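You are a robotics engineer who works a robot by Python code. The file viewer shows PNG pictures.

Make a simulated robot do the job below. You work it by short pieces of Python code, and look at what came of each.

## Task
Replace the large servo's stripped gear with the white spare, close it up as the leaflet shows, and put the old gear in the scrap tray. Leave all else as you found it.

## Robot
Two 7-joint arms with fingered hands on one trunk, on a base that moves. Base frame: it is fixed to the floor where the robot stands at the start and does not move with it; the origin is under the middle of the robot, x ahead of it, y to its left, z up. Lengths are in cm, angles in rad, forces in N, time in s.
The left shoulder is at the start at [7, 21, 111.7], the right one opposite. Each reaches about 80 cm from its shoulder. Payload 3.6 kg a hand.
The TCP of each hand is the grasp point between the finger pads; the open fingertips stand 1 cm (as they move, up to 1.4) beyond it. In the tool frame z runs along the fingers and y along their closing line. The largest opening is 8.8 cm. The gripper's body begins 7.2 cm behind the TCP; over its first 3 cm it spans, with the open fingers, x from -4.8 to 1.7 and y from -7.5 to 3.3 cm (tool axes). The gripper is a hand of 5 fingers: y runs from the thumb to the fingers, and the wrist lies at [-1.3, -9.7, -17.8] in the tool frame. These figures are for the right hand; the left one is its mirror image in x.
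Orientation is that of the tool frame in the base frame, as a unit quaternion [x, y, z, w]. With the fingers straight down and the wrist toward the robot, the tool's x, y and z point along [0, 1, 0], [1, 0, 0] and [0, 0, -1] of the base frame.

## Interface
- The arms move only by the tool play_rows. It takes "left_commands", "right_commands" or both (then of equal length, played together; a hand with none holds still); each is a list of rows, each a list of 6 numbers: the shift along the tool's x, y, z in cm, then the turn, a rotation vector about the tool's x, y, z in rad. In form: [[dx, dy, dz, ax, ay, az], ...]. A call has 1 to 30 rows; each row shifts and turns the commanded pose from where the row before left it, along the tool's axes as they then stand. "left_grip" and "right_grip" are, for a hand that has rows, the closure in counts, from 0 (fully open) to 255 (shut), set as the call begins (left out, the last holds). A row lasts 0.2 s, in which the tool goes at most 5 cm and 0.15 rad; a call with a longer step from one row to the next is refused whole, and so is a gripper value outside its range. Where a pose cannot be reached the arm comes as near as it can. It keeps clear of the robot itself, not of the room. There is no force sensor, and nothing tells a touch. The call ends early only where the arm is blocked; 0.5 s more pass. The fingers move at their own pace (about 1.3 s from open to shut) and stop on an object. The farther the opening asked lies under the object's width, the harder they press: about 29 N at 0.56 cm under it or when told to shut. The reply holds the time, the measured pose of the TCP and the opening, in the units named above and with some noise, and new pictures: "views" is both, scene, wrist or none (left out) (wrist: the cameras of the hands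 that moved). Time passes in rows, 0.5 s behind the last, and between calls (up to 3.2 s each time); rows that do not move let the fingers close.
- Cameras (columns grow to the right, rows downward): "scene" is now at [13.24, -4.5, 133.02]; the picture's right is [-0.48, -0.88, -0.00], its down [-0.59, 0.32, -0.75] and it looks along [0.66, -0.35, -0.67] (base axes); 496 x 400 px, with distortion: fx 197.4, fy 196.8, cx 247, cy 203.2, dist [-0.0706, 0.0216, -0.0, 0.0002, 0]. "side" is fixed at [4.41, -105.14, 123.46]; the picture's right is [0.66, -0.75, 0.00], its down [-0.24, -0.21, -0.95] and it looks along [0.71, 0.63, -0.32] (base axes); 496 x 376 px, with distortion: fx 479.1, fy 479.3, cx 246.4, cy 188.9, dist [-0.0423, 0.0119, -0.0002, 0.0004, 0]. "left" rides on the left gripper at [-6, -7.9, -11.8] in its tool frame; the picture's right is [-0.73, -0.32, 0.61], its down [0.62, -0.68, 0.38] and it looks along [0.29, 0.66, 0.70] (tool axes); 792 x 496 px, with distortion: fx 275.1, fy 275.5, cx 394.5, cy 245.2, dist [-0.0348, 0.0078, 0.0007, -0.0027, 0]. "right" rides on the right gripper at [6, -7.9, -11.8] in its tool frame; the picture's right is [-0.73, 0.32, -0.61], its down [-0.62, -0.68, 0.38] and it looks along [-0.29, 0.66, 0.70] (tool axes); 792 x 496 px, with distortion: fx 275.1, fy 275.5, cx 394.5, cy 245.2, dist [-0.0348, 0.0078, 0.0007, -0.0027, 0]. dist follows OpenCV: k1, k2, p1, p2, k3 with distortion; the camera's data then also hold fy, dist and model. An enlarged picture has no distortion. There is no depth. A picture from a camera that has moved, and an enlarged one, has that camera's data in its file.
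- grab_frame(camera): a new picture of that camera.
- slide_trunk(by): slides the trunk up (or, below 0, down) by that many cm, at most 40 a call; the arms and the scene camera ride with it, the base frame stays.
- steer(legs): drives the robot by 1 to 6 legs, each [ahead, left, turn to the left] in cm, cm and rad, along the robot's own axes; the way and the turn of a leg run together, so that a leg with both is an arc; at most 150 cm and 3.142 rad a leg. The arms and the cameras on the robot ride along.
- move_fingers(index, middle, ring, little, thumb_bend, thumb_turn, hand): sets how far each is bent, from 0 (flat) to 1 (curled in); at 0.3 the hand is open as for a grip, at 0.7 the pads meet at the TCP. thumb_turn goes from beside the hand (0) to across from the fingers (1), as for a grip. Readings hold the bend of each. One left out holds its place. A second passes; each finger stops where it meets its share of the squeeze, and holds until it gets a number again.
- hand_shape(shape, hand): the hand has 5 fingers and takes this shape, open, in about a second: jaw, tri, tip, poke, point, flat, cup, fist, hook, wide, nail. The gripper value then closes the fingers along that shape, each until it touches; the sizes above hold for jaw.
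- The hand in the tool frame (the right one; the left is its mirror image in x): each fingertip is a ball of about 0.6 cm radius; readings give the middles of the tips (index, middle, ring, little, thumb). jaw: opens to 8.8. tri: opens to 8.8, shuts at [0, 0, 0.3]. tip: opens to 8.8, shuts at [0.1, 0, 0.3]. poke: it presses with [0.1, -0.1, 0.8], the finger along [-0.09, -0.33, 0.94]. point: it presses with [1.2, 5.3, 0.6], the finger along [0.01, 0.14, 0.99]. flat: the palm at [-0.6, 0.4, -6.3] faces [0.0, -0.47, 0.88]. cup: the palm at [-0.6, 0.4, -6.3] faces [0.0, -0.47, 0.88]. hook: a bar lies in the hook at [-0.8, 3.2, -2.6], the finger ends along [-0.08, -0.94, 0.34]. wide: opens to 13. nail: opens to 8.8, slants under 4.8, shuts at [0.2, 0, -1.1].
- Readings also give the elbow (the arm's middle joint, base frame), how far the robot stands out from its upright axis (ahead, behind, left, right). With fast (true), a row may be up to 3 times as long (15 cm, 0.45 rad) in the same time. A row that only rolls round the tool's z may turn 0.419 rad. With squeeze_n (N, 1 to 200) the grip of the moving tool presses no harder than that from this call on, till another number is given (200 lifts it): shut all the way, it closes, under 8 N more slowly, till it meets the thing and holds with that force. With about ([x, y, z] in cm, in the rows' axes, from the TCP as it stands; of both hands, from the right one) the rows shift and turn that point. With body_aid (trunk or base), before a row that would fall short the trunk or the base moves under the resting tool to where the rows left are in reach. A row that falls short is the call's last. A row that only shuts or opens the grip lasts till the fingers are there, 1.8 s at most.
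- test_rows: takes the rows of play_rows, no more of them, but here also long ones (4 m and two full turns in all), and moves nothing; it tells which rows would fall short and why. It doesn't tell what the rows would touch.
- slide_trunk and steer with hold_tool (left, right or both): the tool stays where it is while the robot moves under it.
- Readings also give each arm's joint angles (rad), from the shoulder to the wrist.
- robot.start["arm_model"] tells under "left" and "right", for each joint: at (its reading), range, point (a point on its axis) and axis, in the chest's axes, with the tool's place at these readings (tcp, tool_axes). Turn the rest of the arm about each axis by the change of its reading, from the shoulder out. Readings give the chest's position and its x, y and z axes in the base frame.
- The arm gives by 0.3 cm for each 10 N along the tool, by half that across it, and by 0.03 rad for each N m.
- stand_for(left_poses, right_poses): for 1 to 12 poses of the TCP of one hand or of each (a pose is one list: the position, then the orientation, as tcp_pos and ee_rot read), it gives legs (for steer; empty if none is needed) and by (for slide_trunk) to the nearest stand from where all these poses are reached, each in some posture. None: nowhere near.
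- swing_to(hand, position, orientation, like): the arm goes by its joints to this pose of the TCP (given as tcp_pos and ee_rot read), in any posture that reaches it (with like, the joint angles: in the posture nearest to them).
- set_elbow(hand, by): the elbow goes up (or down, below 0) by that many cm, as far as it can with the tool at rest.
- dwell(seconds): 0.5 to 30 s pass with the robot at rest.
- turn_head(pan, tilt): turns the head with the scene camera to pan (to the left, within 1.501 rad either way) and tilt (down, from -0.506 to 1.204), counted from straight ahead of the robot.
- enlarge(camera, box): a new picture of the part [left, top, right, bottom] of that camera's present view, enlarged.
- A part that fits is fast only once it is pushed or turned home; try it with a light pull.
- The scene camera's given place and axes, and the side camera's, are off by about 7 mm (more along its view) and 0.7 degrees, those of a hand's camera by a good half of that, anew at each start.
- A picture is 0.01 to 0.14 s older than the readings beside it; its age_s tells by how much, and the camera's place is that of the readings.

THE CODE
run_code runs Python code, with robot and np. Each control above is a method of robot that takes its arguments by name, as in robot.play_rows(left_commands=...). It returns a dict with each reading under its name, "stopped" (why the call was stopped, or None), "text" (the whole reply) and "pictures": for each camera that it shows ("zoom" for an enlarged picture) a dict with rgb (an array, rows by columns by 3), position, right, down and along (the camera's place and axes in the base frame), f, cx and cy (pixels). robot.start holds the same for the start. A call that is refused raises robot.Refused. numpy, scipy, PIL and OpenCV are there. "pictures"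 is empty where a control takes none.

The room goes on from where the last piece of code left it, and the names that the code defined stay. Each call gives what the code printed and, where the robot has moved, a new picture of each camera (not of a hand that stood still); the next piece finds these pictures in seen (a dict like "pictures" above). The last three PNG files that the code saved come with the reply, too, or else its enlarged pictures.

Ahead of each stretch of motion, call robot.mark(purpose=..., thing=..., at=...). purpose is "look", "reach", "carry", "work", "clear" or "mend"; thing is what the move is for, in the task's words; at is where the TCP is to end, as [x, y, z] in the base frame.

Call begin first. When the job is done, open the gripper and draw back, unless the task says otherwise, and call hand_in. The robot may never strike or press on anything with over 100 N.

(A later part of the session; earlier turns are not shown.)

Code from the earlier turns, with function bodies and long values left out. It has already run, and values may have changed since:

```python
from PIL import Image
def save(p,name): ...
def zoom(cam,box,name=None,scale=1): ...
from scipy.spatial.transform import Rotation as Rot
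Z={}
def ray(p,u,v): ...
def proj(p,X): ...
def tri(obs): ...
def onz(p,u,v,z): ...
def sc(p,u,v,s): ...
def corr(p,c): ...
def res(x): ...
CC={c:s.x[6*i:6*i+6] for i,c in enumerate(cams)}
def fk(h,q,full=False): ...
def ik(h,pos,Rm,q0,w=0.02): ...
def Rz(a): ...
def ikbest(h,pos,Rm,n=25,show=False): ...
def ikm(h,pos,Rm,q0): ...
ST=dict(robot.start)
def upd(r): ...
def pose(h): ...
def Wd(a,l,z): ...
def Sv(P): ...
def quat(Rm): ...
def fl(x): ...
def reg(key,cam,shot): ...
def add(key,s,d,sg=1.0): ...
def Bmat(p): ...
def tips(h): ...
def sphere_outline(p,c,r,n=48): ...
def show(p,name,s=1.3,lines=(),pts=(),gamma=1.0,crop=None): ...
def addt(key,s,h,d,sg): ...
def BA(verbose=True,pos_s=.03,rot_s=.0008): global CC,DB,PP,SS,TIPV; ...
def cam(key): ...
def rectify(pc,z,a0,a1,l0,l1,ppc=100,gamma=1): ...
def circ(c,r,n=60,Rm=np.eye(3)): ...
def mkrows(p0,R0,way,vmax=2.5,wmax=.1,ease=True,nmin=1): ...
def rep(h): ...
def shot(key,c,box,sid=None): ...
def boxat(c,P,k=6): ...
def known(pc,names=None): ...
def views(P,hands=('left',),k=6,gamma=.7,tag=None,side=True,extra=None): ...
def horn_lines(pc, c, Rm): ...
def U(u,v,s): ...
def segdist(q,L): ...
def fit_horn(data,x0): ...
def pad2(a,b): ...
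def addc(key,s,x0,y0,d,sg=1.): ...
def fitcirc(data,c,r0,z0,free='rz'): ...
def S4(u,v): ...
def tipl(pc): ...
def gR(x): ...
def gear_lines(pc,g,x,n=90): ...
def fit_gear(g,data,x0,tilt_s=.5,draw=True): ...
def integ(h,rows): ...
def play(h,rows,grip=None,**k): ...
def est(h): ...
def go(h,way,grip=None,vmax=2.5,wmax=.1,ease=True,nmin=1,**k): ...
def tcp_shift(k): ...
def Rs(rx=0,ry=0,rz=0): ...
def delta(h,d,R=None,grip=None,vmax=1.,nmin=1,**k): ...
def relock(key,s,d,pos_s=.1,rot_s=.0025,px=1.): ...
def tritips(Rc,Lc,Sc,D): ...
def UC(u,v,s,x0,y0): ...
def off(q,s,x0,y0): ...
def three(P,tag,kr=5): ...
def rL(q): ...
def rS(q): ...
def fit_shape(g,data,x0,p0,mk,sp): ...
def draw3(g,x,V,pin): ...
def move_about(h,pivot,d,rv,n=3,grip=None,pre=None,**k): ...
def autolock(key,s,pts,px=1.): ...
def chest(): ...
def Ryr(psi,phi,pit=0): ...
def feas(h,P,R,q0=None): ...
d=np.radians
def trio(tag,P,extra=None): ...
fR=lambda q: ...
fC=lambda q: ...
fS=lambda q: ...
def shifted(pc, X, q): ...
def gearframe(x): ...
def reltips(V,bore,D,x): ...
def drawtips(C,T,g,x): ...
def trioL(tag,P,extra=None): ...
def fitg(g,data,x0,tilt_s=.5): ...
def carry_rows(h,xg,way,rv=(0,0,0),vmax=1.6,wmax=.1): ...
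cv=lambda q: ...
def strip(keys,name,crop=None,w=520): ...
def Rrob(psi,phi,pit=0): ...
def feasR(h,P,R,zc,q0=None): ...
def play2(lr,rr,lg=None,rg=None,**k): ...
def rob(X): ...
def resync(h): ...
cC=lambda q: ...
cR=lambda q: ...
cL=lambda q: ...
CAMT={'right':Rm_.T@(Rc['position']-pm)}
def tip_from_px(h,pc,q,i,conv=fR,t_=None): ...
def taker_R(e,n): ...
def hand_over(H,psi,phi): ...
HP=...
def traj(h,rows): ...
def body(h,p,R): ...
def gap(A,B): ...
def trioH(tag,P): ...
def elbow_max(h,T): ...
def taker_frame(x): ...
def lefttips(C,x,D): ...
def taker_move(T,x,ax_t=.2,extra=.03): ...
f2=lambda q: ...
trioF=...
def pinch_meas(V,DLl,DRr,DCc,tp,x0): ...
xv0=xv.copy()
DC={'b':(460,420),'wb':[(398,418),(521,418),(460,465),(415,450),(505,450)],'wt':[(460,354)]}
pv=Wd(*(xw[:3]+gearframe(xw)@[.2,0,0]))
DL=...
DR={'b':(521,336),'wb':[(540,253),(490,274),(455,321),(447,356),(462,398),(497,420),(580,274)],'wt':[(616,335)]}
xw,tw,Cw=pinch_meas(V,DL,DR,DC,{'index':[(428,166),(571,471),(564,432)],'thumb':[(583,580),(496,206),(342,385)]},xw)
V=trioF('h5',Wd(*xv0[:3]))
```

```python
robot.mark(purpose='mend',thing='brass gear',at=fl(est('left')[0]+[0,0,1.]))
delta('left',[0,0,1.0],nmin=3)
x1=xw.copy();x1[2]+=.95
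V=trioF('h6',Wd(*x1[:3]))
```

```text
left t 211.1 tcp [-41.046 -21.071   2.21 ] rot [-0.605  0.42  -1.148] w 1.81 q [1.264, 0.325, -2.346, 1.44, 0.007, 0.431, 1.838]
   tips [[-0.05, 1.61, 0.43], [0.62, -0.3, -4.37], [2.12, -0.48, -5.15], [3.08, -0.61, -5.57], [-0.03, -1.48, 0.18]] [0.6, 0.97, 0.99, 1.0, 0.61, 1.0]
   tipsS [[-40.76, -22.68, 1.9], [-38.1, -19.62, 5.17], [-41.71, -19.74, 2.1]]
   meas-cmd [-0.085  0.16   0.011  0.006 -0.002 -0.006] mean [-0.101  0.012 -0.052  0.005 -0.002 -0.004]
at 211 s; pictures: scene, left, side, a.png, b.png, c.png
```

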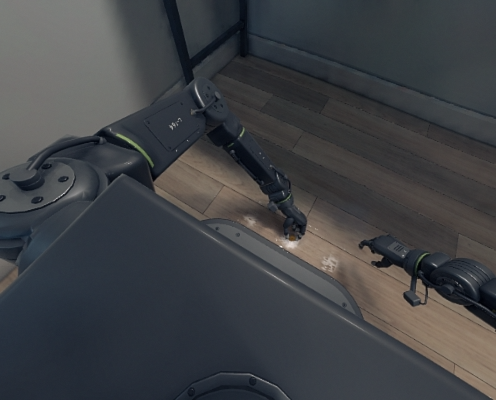

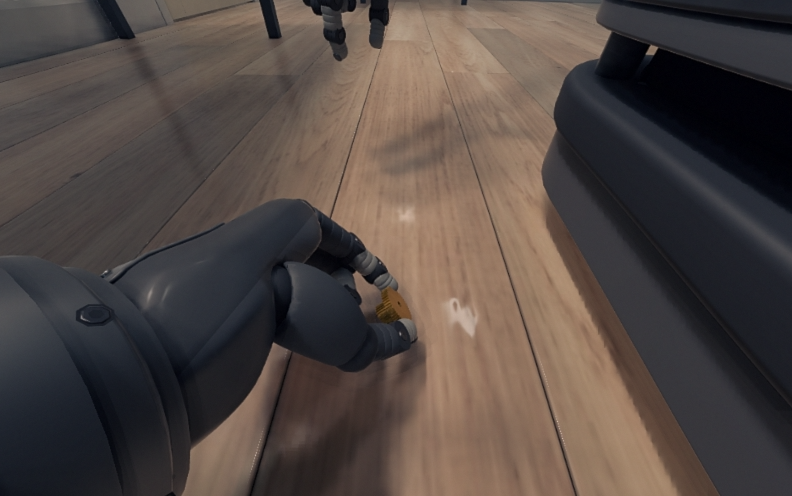

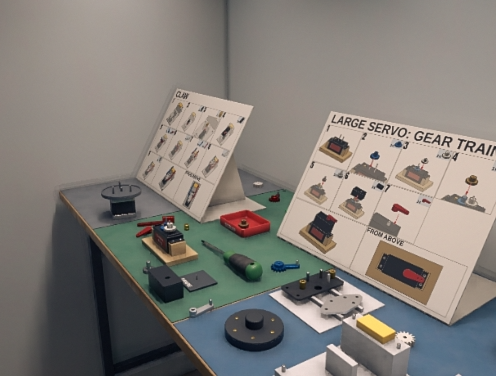

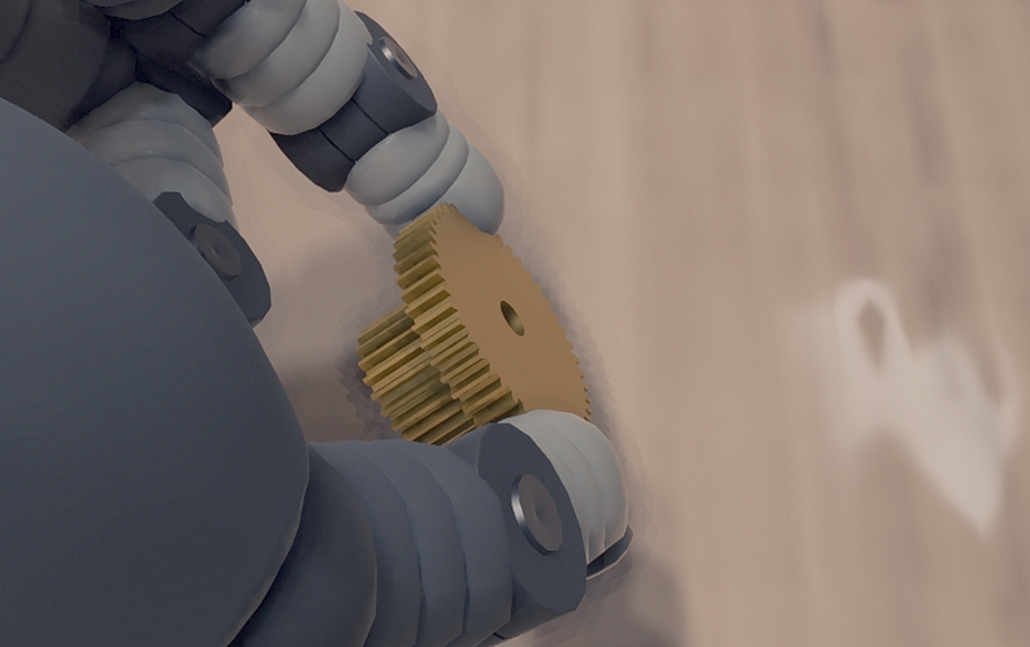

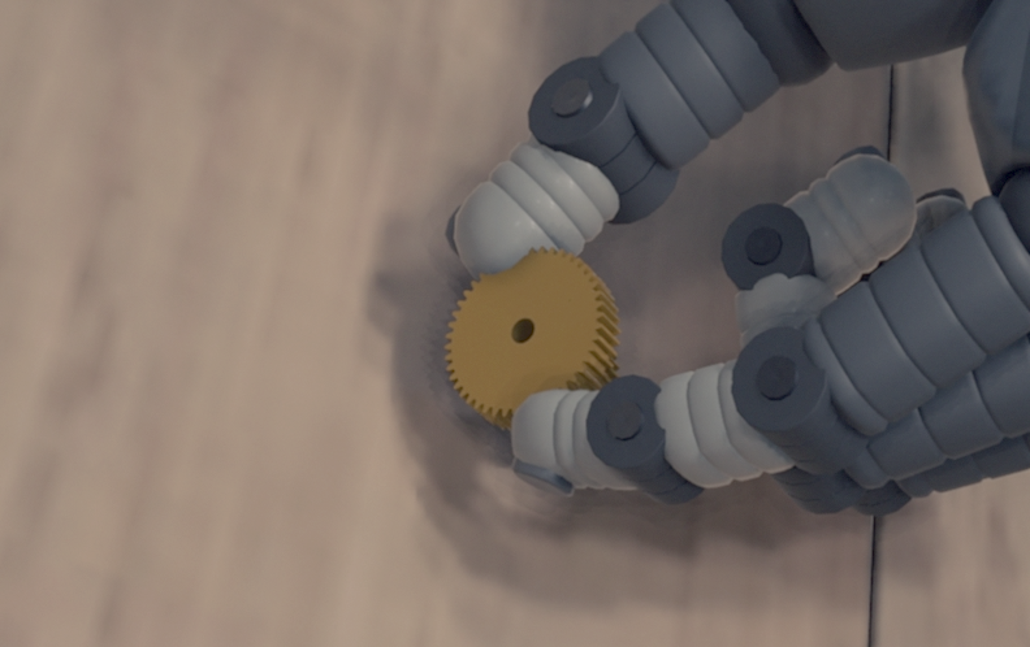

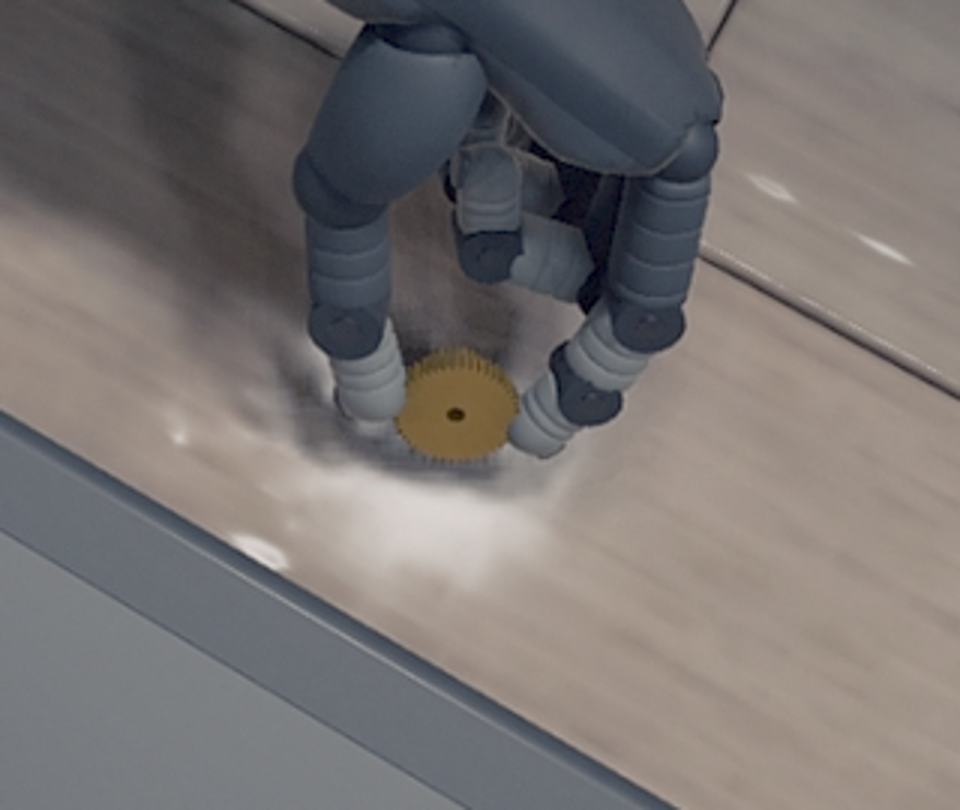

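```python
DL={'b':(512,318),'wb':[(445,205),(500,240),(545,295),(578,365),(591,415),(447,285),(434,235)],'wt':[(395,245),(398,280)],'top':[(358,345),(368,385),(398,432)]}
DR={'b':(523,330),'wb':[(447,350),(455,312),(470,287),(462,392),(495,420),(545,249),(580,268)],'wt':[(619,330)]}
DC={'b':(456,414),'wb':[(456,461),(410,445),(500,447),(395,415),(518,410)],'wt':[(456,348)]}
xh,th,Ch=pinch_meas(V,DL,DR,DC,{'index':[(444,197),(556,435),(538,427)],'thumb':[(541,496),(506,221),(370,388)]},x1)
p,R=pose('left')
# gear in tool frame, through the left camera
sh=np.array(Ch[0]['position'])-np.array(V['left']['position'])
G_t=R.T@(Wd(*xh[:3])-sh-p);A_t=R.T@gR(xh)[:,2];print('gear bottom in tool',G_t,'axis',A_t)
print(ST['stands out'],ST['left_elbow'],Sv(np.array(ST['left_elbow'])),Sv(np.array(ST['right_elbow'])),ST['trunk travel left (down, up)'],ST['robot x, y, heading'])
LBX=[322,258,480,357]
Z['Lhold']=zoom('left',LBX)
```

```text
brass bottom [-41.35  -21.236   1.905] tilt [-0.756  2.004] rms 0.93 sd [0.109 0.126 0.177 0.027 0.013] 
 cam shifts [[0.01, -0.04, -0.15], [-0.06, 0.01, 0.12], [0.24, 0.13, 0.05]]
az 20.679397404803634 el -32.72168031384984
index axial,lat,up [ 0.163 -1.546 -0.057] res [0.045 0.032 0.046] | left only [ 0.222 -1.565 -0.089]
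thumb axial,lat,up [0.143 1.704 0.195] res [0.117 0.076 0.077] | left only [0.284 1.642 0.151]
move [ 0.03  -0.073 -0.083]
gear bottom in tool [-0.162  0.006  0.344] axis [ 0.992  0.011 -0.123]
[46.6, 26.7, 36.5, 56.9] [25.51, -12.86, 38.44] [-39.085   9.364  38.44 ] [-55.331 -68.974  46.1  ] [-2.7, 91.3] [-15.57, -31.5, -0.268]
at 211 s; pictures: a.png, b.png, c.png
```

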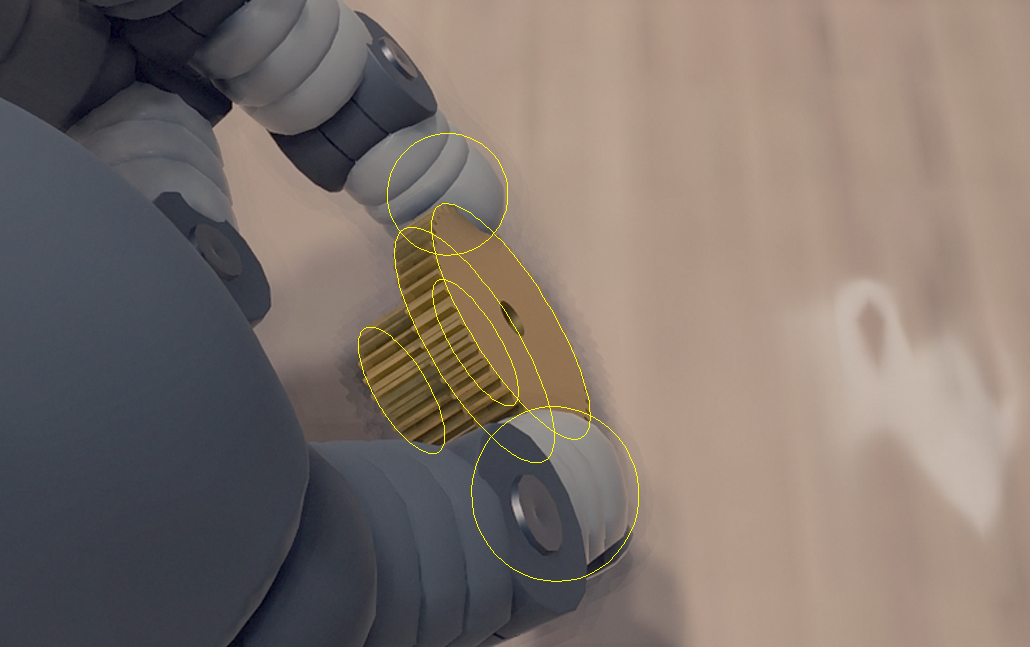

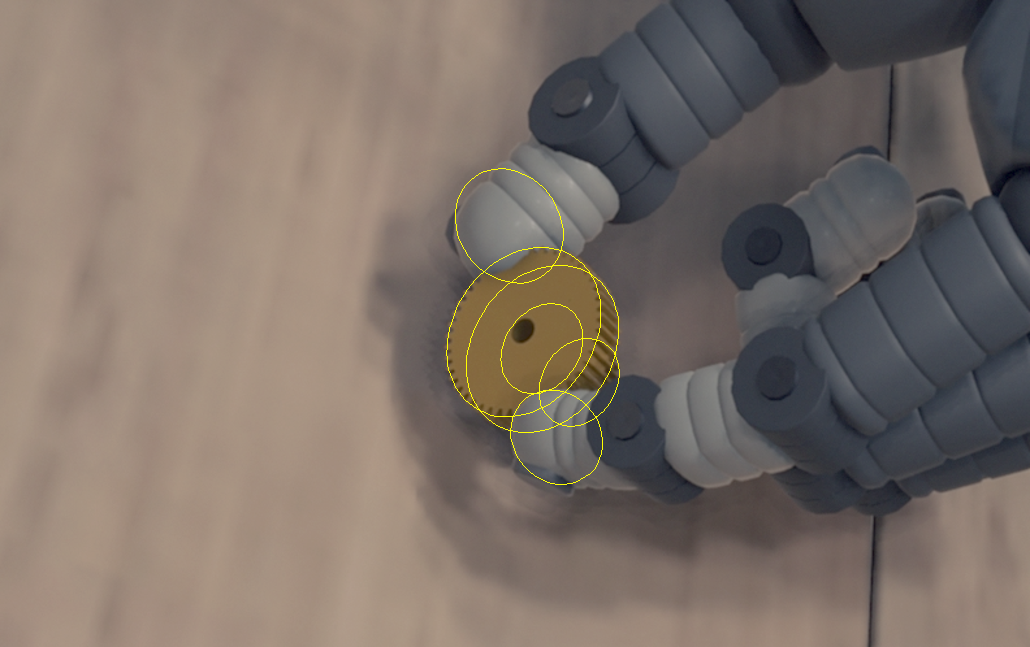

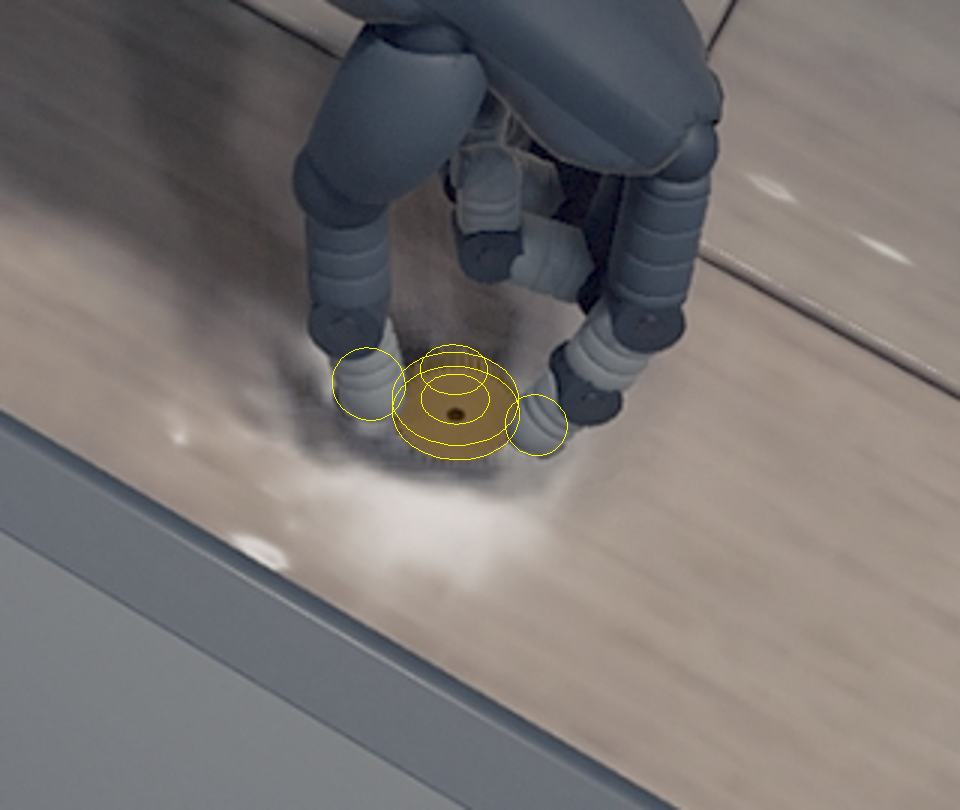

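```python
print(HP)
am=robot.start['arm_model']
for h in ('left','right'):
    print(h,[(j['range']) for j in am[h]['joints']] if 'joints' in am[h] else am[h])
print({k:Sv(v).round(2).tolist() for k,v in PP.items()})
print(CAMT,CC)
```

```text
[[  0.    2.4   0.3   0.7]
 [  0.2   3.4  -1.    0.9]
 [  0.5   4.   -3.    1. ]
 [  0.9   2.4  -7.    1.3]
 [ -1.    3.   -3.3   1. ]
 [ -2.5   2.6  -3.6   1. ]
 [ -3.8   2.   -4.    1. ]
 [ -3.8   1.5  -7.    1.3]
 [ -1.5   2.2  -7.3   1.3]
 [  0.   -2.4   0.3   0.7]
 [  0.   -3.4  -1.2   1. ]
 [  0.   -4.5  -4.    1.3]
 [  0.   -5.   -7.    2.3]
 [ -1.3  -2.   -9.5   3.5]
 [ -1.3  -6.  -13.    4. ]
 [ -1.3  -9.7 -17.8   6. ]
 [  6.   -7.9 -11.8   2.6]
 [  3.5  -8.  -14.    1.5]]
left {'at': [1.9909, 0.06283, -1.67168, 1.35403, 1.37183, -1.41197, 1.31912], 'range': [[-1.15192, 2.96706], [-0.40143, 2.56563], [-2.56563, 2.56563], [0.03491, 2.51327], [-2.86234, 2.86234], [-1.41372, 1.41372], [-3.00197, 3.00197]], 'point': [[6.72, 14.41, 0.01], [6.72, 21.2, 0.0], [15.1, 21.79, 3.76], [34.93, 20.26, 12.36], [40.17, 12.15, 13.8], [45.95, -6.79, 14.29], [49.28, -6.8, 9.91]], 'axis': [[0.0, -1.0, 0.0015], [-0.4101, 0.0014, 0.912], [-0.9102, -0.0634, -0.4092], [0.4023, 0.0991, -0.9101], [-0.2918, 0.9562, -0.0249], [-0.7711, -0.2505, -0.5854], [-0.605, 0.0016, 0.7963]], 'slides': [False, False, False, False, False, False, False], 'tcp': [55.71, -8.08, -3.45], 'tool_axes': [[-0.0002, 1.0, -0.0021], [1.0, 0.0002, 0.0039], [0.0039, -0.0021, -1.0]]}
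right {'at': [-0.11345, 2.51921, -0.60668, 2.18306, 1.19433, 0.04957, 1.10811], 'range': [[-1.15192, 2.96706], [-0.40143, 2.56563], [-2.56563, 2.56563], [0.03491, 2.51327], [-2.86234, 2.86234], [-1.41372, 1.41372], [-3.00197, 3.00197]], 'point': [[6.72, -14.06, 0.05], [6.72, -20.86, 0.06], [7.55, -26.21, 7.5], [11.75, -40.05, 23.64], [18.73, -42.64, 17.32], [30.34, -43.54, 1.31], [33.67, -43.54, -3.08]], 'axis': [[0.0, -1.0, 0.0015], [-0.9938, 0.0002, 0.1108], [0.09, -0.5818, 0.8084], [0.6197, 0.6681, 0.4118], [0.5863, -0.0453, -0.8088], [0.713, -0.4451, 0.5418], [0.6046, -0.001, -0.7965]], 'slides': [False, False, False, False, False, False, False], 'tcp': [40.09, -42.3, -16.45], 'tool_axes': [[-0.0005, 1.0, -0.0016], [1.0, 0.0005, 0.0035], [0.0035, -0.0016, -1.0]]}
{'cov_FL': [-1.82, 3.23, 87.93], 'cov_BL': [1.72, 3.23, 87.95], 'cov_FR': [-1.83, -3.93, 87.94], 'cov_BR': [1.72, -3.93, 87.95], 'hole1': [-0.04, -3.65, 89.22], 'hole2': [-0.04, -4.36, 89.21], 'brd_FL': [-3.55, 6.11, 81.0], 'brd_BL': [3.41, 6.16, 81.01], 'brd_FR': [-3.47, -6.84, 81.01], 'brd_BR': [3.46, -6.8, 81.01], 'brd_FRb': [-3.44, -6.73, 79.95], 'scrFR': [-0.81, -4.55, 84.09], 'scrBR': [0.79, -4.54, 84.1], 'scrFL': [-0.87, 3.89, 84.09], 'claw_c': [12.32, 9.39, 80.06], 'leaf_c': [23.01, -6.53, 80.32], 'redhole': [-0.43, 15.78, 80.44], 'grn': [35.21, 2.63, 81.0], 'brass': [8.0, 7.93, 81.19], 'spare': [-0.97, -14.86, 82.23], 'mat_c': [-10.24, 19.46, 79.82], 'scrBL': [0.75, 3.9, 84.09], 'pad_FL': [-3.75, -12.11, 80.35], 'pad_BL': [1.75, -12.09, 80.36], 'pad_BR': [1.79, -17.63, 80.36], 'pad_FR': [-3.71, -17.64, 80.36], 'bluepin': [17.88, -20.2, 81.53], 'bluehole': [14.73, -18.71, 81.19], 'sdhole': [8.15, -19.31, 83.13], 'white_c': [7.46, -25.72, 80.08], 'shaft': [-0.06, -1.41, 88.72], 'seamFL': [-1.82, 3.22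, 84.64], 'seamFR': [-1.81, -3.85, 84.68], 'seamBR': [1.68, -3.95, 84.77], 'pin1': [-0.05, 0.28, 87.39], 'motor': [-0.07, 1.89, 85.12], 'shaft2': [-0.02, -1.43, 88.69], 'pin2': [-0.05, -1.43, 87.1]}
{'right': array([  6.015,  -7.493, -11.236]), 'left': array([ -6.422,  -8.004, -11.986])} {'left': array([ 0.343, -0.408, -0.327, -0.   ,  0.005,  0.   ]), 'right': array([-0.082, -0.017,  0.786, -0.006, -0.003, -0.008]), 'scene': array([ 0.568,  0.103,  0.439, -0.   ,  0.004, -0.002]), 'side': array([-0.225, -0.288,  0.095,  0.005, -0.006, -0.005])}
at 211 s; pictures: none, as the robot has not moved
```

```python
def Rl_for(psi,A=None):
    A=A_t if A is None else A
    R0=Rrob(psi,d(83));v=R0@A;ax=np.cross(v,[0,0,1]);return Rot.from_rotvec(ax/np.linalg.norm(ax)*np.arcsin(np.linalg.norm(ax))).as_matrix()@R0
def inchest(P,R,b,zc=111.9):
    Q=Rz(-b[2]);return Q@(np.array(P)-[b[0],b[1],zc])-[.15,0,0],Q@R
qL0=np.array([0.35,0.38,-1.09,1.93,-0.45,-0.6,-0.46])
for b in [(-54,-19.5,0),(-50,-19.5,0),(-58,-19.5,0),(-52,-19.5,.15),(-52,-19.5,.3),(-52,-10,0),(-52,-10,.15)]:
  for zc in (111.9,):
    o=[]
    for psi in (-40,-50,-60):
        RL=Rl_for(d(psi));PL=np.array([-.046,.28,87.])-RL@G_t
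        q,e,m=ikm('left',*inchest(PL,RL,b,zc),qL0);el=Rz(b[2])@fk('left',q,True)[2][3]+[b[0],b[1],zc]
        o.append((psi,round(e,2),round(m,2),q.round(2).tolist(),el.round(0).tolist()))
    print(b,zc);[print('   ',x) for x in o]
for psi in (-40,-50,-60):
    RL=Rl_for(d(psi));PL=np.array([-.046,.28,86.6])-RL@G_t;B=body('left',PL,RL);print(psi,B[[0,1,2,3,9,10,11,12,13,14,15,16,17]].round(1).tolist())
```

```text
(-54, -19.5, 0) 111.9
    (-40, np.float64(0.0), np.float64(0.48), [0.03, 0.18, -0.43, 2.03, -0.86, -0.87, -0.56], [-44.0, 6.0, 82.0])
    (-50, np.float64(0.0), np.float64(0.42), [0.0, 0.33, -0.42, 2.09, -0.65, -0.75, -0.6], [-44.0, 10.0, 82.0])
    (-60, np.float64(0.0), np.float64(0.39), [0.01, 0.51, -0.43, 2.12, -0.47, -0.63, -0.58], [-44.0, 16.0, 85.0])
(-50, -19.5, 0) 111.9
    (-40, np.float64(0.0), np.float64(0.36), [-0.1, 0.18, -0.43, 2.16, -0.91, -0.87, -0.57], [-44.0, 6.0, 81.0])
    (-50, np.float64(0.0), np.float64(0.3), [-0.13, 0.33, -0.41, 2.21, -0.71, -0.76, -0.61], [-44.0, 11.0, 82.0])
    (-60, np.float64(0.0), np.float64(0.27), [-0.11, 0.57, -0.44, 2.24, -0.57, -0.67, -0.5], [-43.0, 17.0, 85.0])
(-58, -19.5, 0) 111.9
    (-40, np.float64(0.0), np.float64(0.55), [0.16, 0.19, -0.44, 1.9, -0.83, -0.86, -0.52], [-44.0, 6.0, 82.0])
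    (-50, np.float64(0.0), np.float64(0.55), [0.14, 0.33, -0.45, 1.96, -0.62, -0.74, -0.57], [-45.0, 10.0, 83.0])
    (-60, np.float64(0.0), np.float64(0.53), [0.14, 0.5, -0.47, 1.99, -0.43, -0.61, -0.57], [-45.0, 15.0, 85.0])
(-52, -19.5, 0.15) 111.9
    (-40, np.float64(0.0), np.float64(0.53), [0.1, 0.16, -0.6, 1.98, -0.87, -0.88, -0.54], [-44.0, 6.0, 82.0])
    (-50, np.float64(0.0), np.float64(0.47), [0.1, 0.3, -0.6, 2.05, -0.66, -0.76, -0.59], [-44.0, 11.0, 83.0])
    (-60, np.float64(0.0), np.float64(0.43), [0.13, 0.47, -0.62, 2.08, -0.46, -0.63, -0.6], [-44.0, 16.0, 84.0])
(-52, -19.5, 0.3) 111.9
    (-40, np.float64(0.0), np.float64(0.52), [0.24, 0.12, -0.79, 1.86, -0.84, -0.9, -0.48], [-43.0, 7.0, 83.0])
    (-50, np.float64(0.0), np.float64(0.58), [0.27, 0.27, -0.81, 1.93, -0.65, -0.78, -0.52], [-44.0, 12.0, 83.0])
    (-60, np.float64(0.0), np.float64(0.55), [0.34, 0.43, -0.86, 1.96, -0.47, -0.64, -0.51], [-44.0, 16.0, 85.0])
(-52, -10, 0) 111.9
    (-40, np.float64(0.0), np.float64(0.41), [0.06, 0.01, -0.64, 1.95, -1.11, -1.0, -0.49], [-41.0, 10.0, 81.0])
    (-50, np.float64(0.0), np.float64(0.47), [0.04, 0.14, -0.64, 2.04, -0.91, -0.89, -0.56], [-42.0, 14.0, 81.0])
    (-60, np.float64(0.0), np.float64(0.41), [0.04, 0.29, -0.63, 2.11, -0.7, -0.77, -0.61], [-42.0, 18.0, 82.0])
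(-52, -10, 0.15) 111.9
    (-40, np.float64(0.0), np.float64(0.38), [0.17, -0.02, -0.8, 1.83, -1.07, -1.01, -0.45], [-41.0, 10.0, 82.0])
    (-50, np.float64(0.0), np.float64(0.51), [0.18, 0.12, -0.81, 1.93, -0.88, -0.9, -0.51], [-41.0, 14.0, 82.0])
    (-60, np.float64(0.0), np.float64(0.52), [0.21, 0.26, -0.82, 2.0, -0.67, -0.78, -0.56], [-41.0, 19.0, 83.0])
-40 [[1.8, -1.3, 86.8], [1.7, -2.9, 86.8], [0.9, -4.9, 86.7], [-3.0, -6.9, 86.8], [-1.9, 1.8, 86.7], [-3.6, 1.3, 86.9], [-6.3, -0.1, 87.2], [-8.6, -2.1, 87.6], [-7.8, -5.8, 89.2], [-13.1, -5.8, 89.6], [-19.0, -7.1, 90.2], [-14.3, -4.5, 82.2], [-15.6, -5.8, 85.0]]
-50 [[1.5, -1.6, 86.8], [1.1, -3.2, 86.8], [-0.1, -4.9, 86.7], [-4.2, -6.3, 86.8], [-1.6, 2.1, 86.7], [-3.4, 1.9, 86.9], [-6.2, 1.0, 87.2], [-8.8, -0.5, 87.6], [-8.7, -4.3, 89.2], [-13.9, -3.5, 89.6], [-20.0, -3.7, 90.2], [-14.9, -1.9, 82.2], [-16.4, -3.0, 85.0]]
-60 [[1.1, -1.8, 86.8], [0.5, -3.3, 86.8], [-1.0, -4.9, 86.7], [-5.2, -5.5, 86.8], [-1.3, 2.4, 86.7], [-3.1, 2.5, 86.9], [-6.0, 2.0, 87.2], [-8.8, 1.0, 87.6], [-9.4, -2.8, 89.2], [-14.4, -1.0, 89.6], [-20.4, -0.2, 90.2], [-15.0, 0.7, 82.2], [-16.7, -0.1, 85.0]]
at 211 s; pictures: none, as the robot has not moved
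```

```python
RL=Rl_for(d(-40));PL=np.array([-.046,.28,87.6])-RL@G_t;BL=body('left',PL,RL)
def los(c,t,B,skip=()):
    v=t-c;L=np.linalg.norm(v);v/=L;s=np.clip((B-c)@v,0,L);dd=np.linalg.norm(B-(c+s[:,None]*v),axis=1)-HP[:,3]
    dd[list(skip)]=9;return dd.min()
camR_al=np.array([-.29,.66,.70]);qR0=np.array([1.5,.5,-1.7,1.9,1.1,-.9,1.2])
res=[]
for b in [(-54,-19.5,0),(-52,-19.5,.15),(-52,-19.5,.3)]:
  for az in (-70,-55,-40):
    for el in (25,40,55):
      for dist in (14,18):
        c=np.array([0,.28,88])+dist*np.array([np.cos(d(az))*np.cos(d(el)),np.sin(d(az))*np.cos(d(el)),np.sin(d(el))])
        l1=min(los(c,np.array([-.046,.28,88.8]),BL),9)
        if l1<.5: continue
        for psi in (30,50,70,90,110,130):
          for phi in (-30,0,30):
            for pit in (-30,0):
                R=Rrob(d(psi),d(phi),d(pit));P=c-R@CAMT['right'];B=body('right',P,R)
                v=(np.array([0,.28,87.5])-c);v/=np.linalg.norm(v);ang=np.degrees(np.arccos(v@R@camR_al))
                if ang>42: continue
                if (B[:,2]-HP[:,3]).min()<85.5: continue
                g=gap(B,BL)
                if g<2.5: continue
                if los(c,np.array([0,.28,87.5]),B,skip=(16,17))<1: continue
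                q,e,m=ikm('right',*inchest(P,R,b),qR0)
                if e<.1 and m>.2: res.append((b,az,el,dist,psi,phi,pit,round(ang),round(g,1),round(l1,1),round(m,2),P.round(1).tolist(),q.round(2).tolist()))
print(len(res))
for r in res: print(r)
```

```text
, -1.54, 1.05, -1.1, 0.86, 1.48])
((-52, -19.5, 0.3), -70, 25, 18, 70, 30, -30, 32, np.float64(5.7), np.float64(0.9), np.float64(0.51), [9.6, -2.8, 88.3], [1.29, 0.38, -1.56, 0.78, -0.31, 0.9, 1.96])
((-52, -19.5, 0.3), -70, 25, 18, 90, 0, -30, 36, np.float64(8.5), np.float64(0.9), np.float64(0.62), [11.6, -2.9, 89.6], [1.31, 0.43, -1.46, 0.92, -0.62, 0.79, 1.78])
((-52, -19.5, 0.3), -70, 25, 18, 110, -30, -30, 41, np.float64(9.8), np.float64(0.9), np.float64(0.75), [12.4, -2.1, 93.5], [1.24, 0.5, -1.27, 1.13, -0.83, 0.66, 1.51])
((-52, -19.5, 0.3), -70, 25, 18, 110, -30, 0, 37, np.float64(7.2), np.float64(0.9), np.float64(0.58), [13.2, -4.3, 88.9], [1.32, 0.43, -1.34, 1.15, 1.65, -0.83, -1.24])
((-52, -19.5, 0.3), -70, 25, 18, 110, 0, -30, 19, np.float64(4.2), np.float64(0.9), np.float64(0.27), [7.1, -1.6, 89.6], [1.41, 0.27, -1.71, 0.69, -0.29, 1.14, 1.49])
((-52, -19.5, 0.3), -70, 25, 18, 130, -30, -30, 27, np.float64(6.7), np.float64(0.9), np.float64(0.45), [7.5, -0.5, 93.5], [1.38, 0.41, -1.54, 0.96, -0.39, 0.97, 1.15])
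((-52, -19.5, 0.3), -70, 25, 18, 130, -30, 0, 19, np.float64(3.1), np.float64(0.9), np.float64(0.52), [9.1, -2.4, 88.9], [1.44, 0.4, -1.57, 1.1, -1.03, 0.89, 1.44])
((-52, -19.5, 0.3), -70, 40, 14, 70, 30, -30, 37, np.float64(3.7), np.float64(1.0), np.float64(0.62), [7.7, 2.4, 89.7], [1.32, 0.3, -1.59, 0.82, -0.31, 0.79, 2.02])
((-52, -19.5, 0.3), -70, 40, 14, 90, 0, -30, 41, np.float64(5.8), np.float64(1.0), np.float64(0.71), [9.7, 2.3, 91.0], [1.35, 0.34, -1.49, 0.94, -0.65, 0.7, 1.87])
((-52, -19.5, 0.3), -70, 40, 14, 110, -30, 0, 37, np.float64(5.7), np.float64(1.0), np.float64(0.59), [11.3, 0.9, 90.3], [1.36, 0.31, -1.38, 1.11, 1.59, -0.82, -1.12])
((-52, -19.5, 0.3), -70, 40, 14, 110, 0, -30, 29, np.float64(3.8), np.float64(1.0), np.float64(0.34), [5.2, 3.6, 91.0], [1.41, 0.18, -1.65, 0.68, -0.37, 1.08, 1.57])
((-52, -19.5, 0.3), -70, 40, 14, 130, -30, -30, 40, np.float64(5.8), np.float64(1.0), np.float64(0.51), [5.6, 4.7, 94.9], [1.38, 0.3, -1.48, 0.95, -0.49, 0.9, 1.25])
((-52, -19.5, 0.3), -70, 40, 14, 130, -30, 0, 22, np.float64(5.5), np.float64(1.0), np.float64(0.46), [7.1, 2.9, 90.3], [1.38, 0.27, -1.4, 1.05, 1.89, -0.95, -1.55])
((-52, -19.5, 0.3), -70, 40, 18, 50, 30, 0, 36, np.float64(6.0), np.float64(1.1), np.float64(0.52), [9.2, -6.7, 86.8], [1.23, 0.5, -1.3, 1.12, 1.79, -0.89, -0.01])
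((-52, -19.5, 0.3), -70, 40, 18, 70, 30, -30, 36, np.float64(5.4), np.float64(1.1), np.float64(0.6), [8.7, -0.5, 92.3], [1.38, 0.39, -1.62, 0.89, -0.29, 0.82, 2.04])
((-52, -19.5, 0.3), -70, 40, 18, 70, 30, 0, 23, np.float64(4.2), np.float64(1.1), np.float64(0.32), [6.9, -5.5, 86.8], [1.33, 0.37, -1.43, 0.87, 2.12, -1.1, -0.47])
((-52, -19.5, 0.3), -70, 40, 18, 90, 0, -30, 41, np.float64(8.4), np.float64(1.1), np.float64(0.47), [10.7, -0.6, 93.6], [1.15, 0.33, -0.94, 0.99, 1.91, -0.95, -1.04])
((-52, -19.5, 0.3), -70, 40, 18, 90, 0, 0, 31, np.float64(7.2), np.float64(1.1), np.float64(0.39), [10.7, -5.2, 88.3], [1.45, 0.33, -1.54, 0.91, 1.96, -1.02, -0.84])
((-52, -19.5, 0.3), -70, 40, 18, 110, -30, 0, 37, np.float64(8.7), np.float64(1.1), np.float64(0.56), [12.3, -1.9, 92.8], [1.42, 0.39, -1.4, 1.16, 1.67, -0.85, -1.15])
((-52, -19.5, 0.3), -70, 40, 18, 110, 0, -30, 29, np.float64(5.3), np.float64(1.1), np.float64(0.21), [6.2, 0.8, 93.6], [1.29, 0.24, -1.18, 0.76, 2.29, -1.2, -1.38])
((-52, -19.5, 0.3), -70, 40, 18, 110, 0, 0, 17, np.float64(3.4), np.float64(1.1), np.float64(0.24), [7.8, -3.6, 88.3], [1.5, 0.22, -1.66, 0.76, 2.21, -1.18, -1.23])
((-52, -19.5, 0.3), -70, 40, 18, 130, -30, -30, 40, np.float64(8.9), np.float64(1.1), np.float64(0.48), [6.7, 1.8, 97.5], [1.44, 0.38, -1.51, 1.0, -0.44, 0.93, 1.26])
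((-52, -19.5, 0.3), -70, 40, 18, 130, -30, 0, 22, np.float64(6.0), np.float64(1.1), np.float64(0.43), [8.2, 0.0, 92.8], [1.43, 0.35, -1.42, 1.11, 1.96, -0.98, -1.56])
((-52, -19.5, 0.3), -70, 55, 14, 70, 0, 0, 41, np.float64(5.9), np.float64(1.5), np.float64(0.53), [11.0, -2.3, 88.2], [1.43, 0.32, -1.52, 1.04, 1.61, -0.88, -0.26])
((-52, -19.5, 0.3), -70, 55, 14, 90, 0, 0, 29, np.float64(5.4), np.float64(1.5), np.float64(0.42), [8.8, 0.2, 88.2], [1.44, 0.19, -1.53, 0.84, 1.9, -1.0, -0.77])
((-52, -19.5, 0.3), -70, 55, 14, 110, -30, 0, 41, np.float64(5.9), np.float64(1.5), np.float64(0.58), [10.4, 3.5, 92.7], [1.42, 0.25, -1.41, 1.09, 1.6, -0.83, -1.06])
((-52, -19.5, 0.3), -70, 55, 14, 110, 0, 0, 18, np.float64(3.6), np.float64(1.5), np.float64(0.24), [5.8, 1.8, 88.2], [1.48, 0.06, -1.62, 0.65, 2.16, -1.17, -1.19])
((-52, -19.5, 0.3), -70, 55, 14, 130, -30, 0, 33, np.float64(6.0), np.float64(1.5), np.float64(0.46), [6.2, 5.4, 92.7], [1.43, 0.2, -1.41, 1.02, 1.9, -0.96, -1.5])
((-52, -19.5, 0.3), -70, 55, 18, 50, 30, 0, 31, np.float64(4.0), np.float64(1.5), np.float64(0.53), [8.0, -3.4, 90.0], [1.31, 0.46, -1.35, 1.16, 1.77, -0.88, 0.12])
((-52, -19.5, 0.3), -70, 55, 18, 70, 0, 0, 41, np.float64(8.9), np.float64(1.5), np.float64(0.5), [11.7, -4.4, 91.5], [1.51, 0.38, -1.55, 1.08, 1.69, -0.91, -0.28])
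((-52, -19.5, 0.3), -70, 55, 18, 90, 0, 0, 29, np.float64(7.1), np.float64(1.5), np.float64(0.38), [9.5, -1.9, 91.5], [1.52, 0.26, -1.57, 0.9, 1.97, -1.03, -0.76])
((-52, -19.5, 0.3), -70, 55, 18, 110, -30, 0, 41, np.float64(9.4), np.float64(1.5), np.float64(0.55), [11.1, 1.3, 96.0], [1.5, 0.32, -1.43, 1.13, 1.68, -0.86, -1.07])
((-52, -19.5, 0.3), -70, 55, 18, 110, 0, -30, 42, np.float64(7.5), np.float64(1.5), np.float64(0.24), [5.0, 4.0, 96.8], [1.34, 0.18, -1.16, 0.77, 2.25, -1.17, -1.29])
((-52, -19.5, 0.3), -70, 55, 18, 110, 0, 0, 18, np.float64(4.8), np.float64(1.5), np.float64(0.22), [6.6, -0.3, 91.5], [1.56, 0.14, -1.67, 0.74, 2.22, -1.19, -1.17])
((-52, -19.5, 0.3), -70, 55, 18, 130, -30, 0, 32, np.float64(9.5), np.float64(1.5), np.float64(0.43), [7.0, 3.3, 96.0], [1.5, 0.27, -1.44, 1.07, 1.96, -0.99, -1.49])
((-52, -19.5, 0.3), -55, 25, 14, 130, -30, -30, 38, np.float64(7.2), np.float64(1.2), np.float64(0.3), [9.2, 4.4, 91.8], [1.39, 0.12, -1.61, 0.5, -0.28, 1.12, 1.04])
((-52, -19.5, 0.3), -55, 25, 14, 130, -30, 0, 33, np.float64(5.2), np.float64(1.2), np.float64(0.47), [10.8, 2.6, 87.2], [1.42, 0.15, -1.59, 0.72, -0.93, 0.94, 1.29])
((-52, -19.5, 0.3), -55, 25, 18, 130, -30, 0, 33, np.float64(6.6), np.float64(1.2), np.float64(0.42), [12.8, -0.4, 88.9], [1.47, 0.2, -1.65, 0.69, -0.82, 1.0, 1.22])
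((-52, -19.5, 0.3), -55, 40, 14, 130, -30, 0, 33, np.float64(6.8), np.float64(1.6), np.float64(0.4), [9.6, 4.2, 90.3], [1.39, 0.14, -1.38, 0.79, 1.96, -1.01, -1.7])
((-52, -19.5, 0.3), -55, 40, 18, 130, -30, 0, 33, np.float64(8.6), np.float64(1.6), np.float64(0.35), [11.4, 1.7, 92.8], [1.45, 0.19, -1.41, 0.78, 2.04, -1.06, -1.74])
((-52, -19.5, 0.3), -55, 55, 14, 50, 30, 0, 39, np.float64(3.8), np.float64(1.8), np.float64(0.53), [9.1, -0.3, 86.7], [1.26, 0.31, -1.3, 0.94, 1.75, -0.88, 0.01])
((-52, -19.5, 0.3), -55, 55, 14, 70, 30, 0, 28, np.float64(2.6), np.float64(1.8), np.float64(0.28), [6.8, 0.9, 86.7], [1.34, 0.11, -1.4, 0.56, 2.1, -1.13, -0.52])
((-52, -19.5, 0.3), -55, 55, 14, 90, 0, 0, 38, np.float64(6.5), np.float64(1.8), np.float64(0.35), [10.6, 1.2, 88.2], [1.45, 0.06, -1.5, 0.57, 1.95, -1.06, -0.92])
((-52, -19.5, 0.3), -55, 55, 14, 130, -30, 0, 39, np.float64(6.5), np.float64(1.8), np.float64(0.41), [8.1, 6.4, 92.7], [1.44, 0.11, -1.4, 0.83, 1.95, -1.0, -1.61])
((-52, -19.5, 0.3), -55, 55, 18, 50, 30, 0, 40, np.float64(5.8), np.float64(1.8), np.float64(0.49), [10.4, -2.2, 90.0], [1.33, 0.35, -1.33, 0.95, 1.83, -0.92, -0.01])
((-52, -19.5, 0.3), -55, 55, 18, 70, 30, 0, 28, np.float64(4.2), np.float64(1.8), np.float64(0.24), [8.1, -1.0, 90.0], [1.41, 0.16, -1.45, 0.58, 2.17, -1.17, -0.52])
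((-52, -19.5, 0.3), -55, 55, 18, 90, 0, 0, 38, np.float64(9.2), np.float64(1.8), np.float64(0.3), [11.9, -0.7, 91.5], [1.52, 0.1, -1.55, 0.56, 2.04, -1.11, -0.94])
((-52, -19.5, 0.3), -55, 55, 18, 130, -30, 0, 39, np.float64(10.4), np.float64(1.8), np.float64(0.37), [9.4, 4.5, 96.0], [1.51, 0.16, -1.43, 0.83, 2.02, -1.05, -1.63])
at 211 s; pictures: none, as the robot has not moved
```

```python
for r in res:
    if r[6]==0 and r[5] in (0,30) and r[10]>.3: print(r[0],r[1:7],[float(x) for x in r[7:11]],r[11],r[12])
for h in ('left','right'):
    print(h,ST[h+"_joint angles"],rob(pose(h)[0]),ST[h+" joints allow a turn about the tool's z of"])
```

```text
(-52, -19.5, 0.15) (-70, 40, 18, 50, 30, 0) [36.0, 6.0, 1.1, 0.47] [9.2, -6.7, 86.8] [1.28, 0.22, -1.33, 0.85, 1.86, -0.94, -0.15]
(-52, -19.5, 0.15) (-70, 55, 14, 70, 0, 0) [41.0, 5.9, 1.5, 0.41] [11.0, -2.3, 88.2] [1.43, 0.01, -1.5, 0.71, 1.71, -0.92, -0.47]
(-52, -19.5, 0.15) (-70, 55, 18, 50, 30, 0) [31.0, 4.0, 1.5, 0.48] [8.0, -3.4, 90.0] [1.35, 0.18, -1.36, 0.89, 1.84, -0.93, -0.03]
(-52, -19.5, 0.15) (-70, 55, 18, 70, 0, 0) [41.0, 8.9, 1.5, 0.46] [11.7, -4.4, 91.5] [1.5, 0.08, -1.53, 0.78, 1.77, -0.95, -0.46]
(-52, -19.5, 0.15) (-55, 55, 14, 50, 30, 0) [39.0, 3.8, 1.8, 0.37] [9.1, -0.3, 86.7] [1.31, -0.03, -1.31, 0.54, 1.87, -0.95, -0.23]
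(-52, -19.5, 0.15) (-55, 55, 18, 50, 30, 0) [40.0, 5.8, 1.8, 0.41] [10.4, -2.2, 90.0] [1.38, 0.01, -1.33, 0.56, 1.92, -1.0, -0.22]
(-52, -19.5, 0.3) (-70, 40, 18, 50, 30, 0) [36.0, 6.0, 1.1, 0.52] [9.2, -6.7, 86.8] [1.23, 0.5, -1.3, 1.12, 1.79, -0.89, -0.01]
(-52, -19.5, 0.3) (-70, 40, 18, 70, 30, 0) [23.0, 4.2, 1.1, 0.32] [6.9, -5.5, 86.8] [1.33, 0.37, -1.43, 0.87, 2.12, -1.1, -0.47]
(-52, -19.5, 0.3) (-70, 40, 18, 90, 0, 0) [31.0, 7.2, 1.1, 0.39] [10.7, -5.2, 88.3] [1.45, 0.33, -1.54, 0.91, 1.96, -1.02, -0.84]
(-52, -19.5, 0.3) (-70, 55, 14, 70, 0, 0) [41.0, 5.9, 1.5, 0.53] [11.0, -2.3, 88.2] [1.43, 0.32, -1.52, 1.04, 1.61, -0.88, -0.26]
(-52, -19.5, 0.3) (-70, 55, 14, 90, 0, 0) [29.0, 5.4, 1.5, 0.42] [8.8, 0.2, 88.2] [1.44, 0.19, -1.53, 0.84, 1.9, -1.0, -0.77]
(-52, -19.5, 0.3) (-70, 55, 18, 50, 30, 0) [31.0, 4.0, 1.5, 0.53] [8.0, -3.4, 90.0] [1.31, 0.46, -1.35, 1.16, 1.77, -0.88, 0.12]
(-52, -19.5, 0.3) (-70, 55, 18, 70, 0, 0) [41.0, 8.9, 1.5, 0.5] [11.7, -4.4, 91.5] [1.51, 0.38, -1.55, 1.08, 1.69, -0.91, -0.28]
(-52, -19.5, 0.3) (-70, 55, 18, 90, 0, 0) [29.0, 7.1, 1.5, 0.38] [9.5, -1.9, 91.5] [1.52, 0.26, -1.57, 0.9, 1.97, -1.03, -0.76]
(-52, -19.5, 0.3) (-55, 55, 14, 50, 30, 0) [39.0, 3.8, 1.8, 0.53] [9.1, -0.3, 86.7] [1.26, 0.31, -1.3, 0.94, 1.75, -0.88, 0.01]
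(-52, -19.5, 0.3) (-55, 55, 14, 90, 0, 0) [38.0, 6.5, 1.8, 0.35] [10.6, 1.2, 88.2] [1.45, 0.06, -1.5, 0.57, 1.95, -1.06, -0.92]
(-52, -19.5, 0.3) (-55, 55, 18, 50, 30, 0) [40.0, 5.8, 1.8, 0.49] [10.4, -2.2, 90.0] [1.33, 0.35, -1.33, 0.95, 1.83, -0.92, -0.01]
left [1.264, 0.325, -2.346, 1.44, 0.007, 0.431, 1.838] [32.717 -1.583  2.21 ] [0.873, -2.793]
right [1.45, 1.271, -2.185, 2.117, -1.906, 0.342, 2.957] [ 36.436 -21.81   10.99 ] [0.0, 0.0]
at 211 s; pictures: none, as the robot has not moved
```

```python
def holdcheck(tag,ref='Lhold'):
    Z[tag]=zoom('left',LBX)
    a=np.asarray(Z[ref]['rgb']);b=np.asarray(Z[tag]['rgb'])
    im=Image.fromarray(np.hstack([a[80:420,220:560],b[80:420,220:560]]).astype(np.uint8));im=im.resize((im.width*3//2,im.height*3//2),Image.BICUBIC)
    im=Image.fromarray((255*(np.asarray(im)/255.)**.6).astype(np.uint8));im.save('a.png')
robot.mark(purpose='mend',thing='brass gear',at=fl(est('left')[0]+[0,0,22.5]))
r=upd(robot.slide_trunk(by=22.5));print(r['text'][:300]);resync('left');resync('right');rep('left');rep('right')
holdcheck('hc1')
def Wr(P):
    rx,ry,rh=ST['robot x, y, heading'];return Rz(rh)@np.array(P,float)+[rx,ry,0]
def Rr(R): return Rz(ST['robot x, y, heading'][2])@R
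zc=ST['chest position'][2];print(zc)
RLt=Rl_for(d(-40)-.3)
p,R=est('left')
wayL=[(Wr([48,4,zc-16]),Rr(RLt))]
rowsL=mkrows(p,R,wayL,vmax=2.5,wmax=.1);print(len(rowsL))
p,R=est('right')
rowsR=mkrows(p,R,[(Wr([47,-24,zc-12]),Rr(Rrob(d(90)-.3,0)))],vmax=2.5,wmax=.1,nmin=len(rowsL));print(len(rowsR))
t=robot.test_rows(left_commands=rowsL,right_commands=rowsR);print(t['text'])
for h,rows in (('left',rowsL),('right',rowsR)):
    c,A=chest();q=np.array(ST[h+'_joint angles'])
    for i,(p,R) in enumerate(traj(h,rows)):
        q,e=ik(h,A.T@(p-c),A.T@R,q)
        if i%4==3 or i==len(rows)-1: print(h,i,q.round(2),round(e,2),rob(c+A@fk(h,q,True)[2][3]).round(0))
print(min(gap(body('left',*a),body('right',*b)) for a,b in zip(traj('left',rowsL),traj('right',rowsR))))
```

```text
time: 214.5
left_tcp_pos: [15.48, -41.77, 24.6]
left_ee_rot: [0.939, 0.049, -0.341, 0.015]
left_grip_width: 1.81
left_shape: tip
left_bend: [0.6, 0.97, 0.99, 1.0, 0.61, 1.0]
left_fingertips: [[-0.05, 1.61, 0.43], [0.62, -0.3, -4.37], [2.12, -0.48, -5.15], [3.08, -0.61, -5.57], [-0.03, -1.48, 0.18]]

left t 214.5 tcp [-41.101 -21.17   24.6  ] rot [-0.606  0.421 -1.147] w 1.81 q [1.248, 0.337, -2.321, 1.438, -0.049, 0.433, 1.876]
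   tips [[-0.05, 1.61, 0.43], [0.62, -0.3, -4.37], [2.12, -0.48, -5.15], [3.08, -0.61, -5.57], [-0.03, -1.48, 0.18]] [0.6, 0.97, 0.99, 1.0, 0.61, 1.0]
   tipsS [[-40.81, -22.78, 24.29], [-38.15, -19.72, 27.56], [-41.77, -19.84, 24.49]]
right t 214.5 tcp [-37.255 -41.331  33.35 ] rot [ 0.005 -0.004  1.079] w 3.97 q [1.435, 1.269, -2.173, 2.114, -1.909, 0.342, 2.957]
   tips [[-0.03, 2.68, 0.31], [-0.74, -0.33, -3.91], [-2.12, -0.61, -4.7], [-2.99, -0.73, -5.17], [-0.01, -2.68, 0.3]] [0.52, 0.93, 0.95, 0.96, 0.52, 1.0]
   tipsS [[-35.96, -38.98, 33.05], [-36.76, -41.99, 37.26], [-38.51, -43.7, 33.04]]
71.69
28
28
left hand would fall short: row 24, 25, 26, 27, 28 (row 24: joint 3, 6 at its end (1 is at the shoulder); short by 1.1 cm and 0.07 rad; another posture of the arm reaches the last pose; with body_aid the robot looks for a place from which the rows are in reach)
left fingertips at the last pose, as now bent (base frame): [[32.8, -41.5, 55.7], [27.7, -41.1, 57.0], [27.2, -41.0, 58.4], [26.8, -41.0, 59.5], [31.6, -38.6, 55.7]]
right fingertips at the last pose, as now bent (base frame): [[24.7, -64.8, 59.5], [23.8, -67.6, 63.7], [24.8, -68.6, 64.5], [25.5, -69.2, 65.0], [21.9, -69.3, 59.5]]
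left 3 [ 1.42  0.33 -2.41  1.65 -0.08  0.18  1.91] 0.0 [36. 29. 65.]
left 7 [ 1.7   0.24 -2.54  1.91 -0.03 -0.18  1.93] 0.0 [37. 27. 73.]
left 11 [ 1.92  0.12 -2.57  2.13  0.21 -0.58  1.74] 0.0 [36. 23. 80.]
left 15 [ 2.11 -0.06 -2.56  2.26  0.36 -0.95  1.68] 0.0 [34. 18. 85.]
left 19 [ 2.22 -0.22 -2.54  2.3   0.48 -1.25  1.63] 0.0 [32. 13. 88.]
left 23 [ 2.31 -0.37 -2.57  2.28  0.58 -1.41  1.59] 0.47 [29.  9. 89.]
left 27 [ 2.39 -0.4  -2.57  2.26  0.63 -1.41  1.51] 2.09 [27.  8. 90.]
right 3 [ 1.51  1.28 -2.17  2.12 -1.74  0.4   2.81] 0.0 [ 18. -50.  69.]
right 7 [ 1.59  1.31 -2.11  2.13 -1.56  0.51  2.68] 0.0 [ 17. -50.  70.]
right 11 [ 1.68  1.33 -2.04  2.11 -1.39  0.66  2.58] 0.0 [ 17. -50.  72.]
right 15 [ 1.77  1.31 -1.96  2.06 -1.25  0.8   2.52] 0.0 [ 17. -50.  73.]
right 19 [ 1.84  1.27 -1.9   1.98 -1.14  0.94  2.47] 0.0 [ 18. -49.  74.]
right 23 [ 1.89  1.23 -1.85  1.9  -1.06  1.04  2.43] 0.0 [ 19. -49.  75.]
right 27 [ 1.92  1.2  -1.82  1.84 -1.01  1.11  2.41] 0.0 [ 20. -48.  76.]
13.936668216405202
at 215 s; pictures: scene, right, left, side, a.png
```

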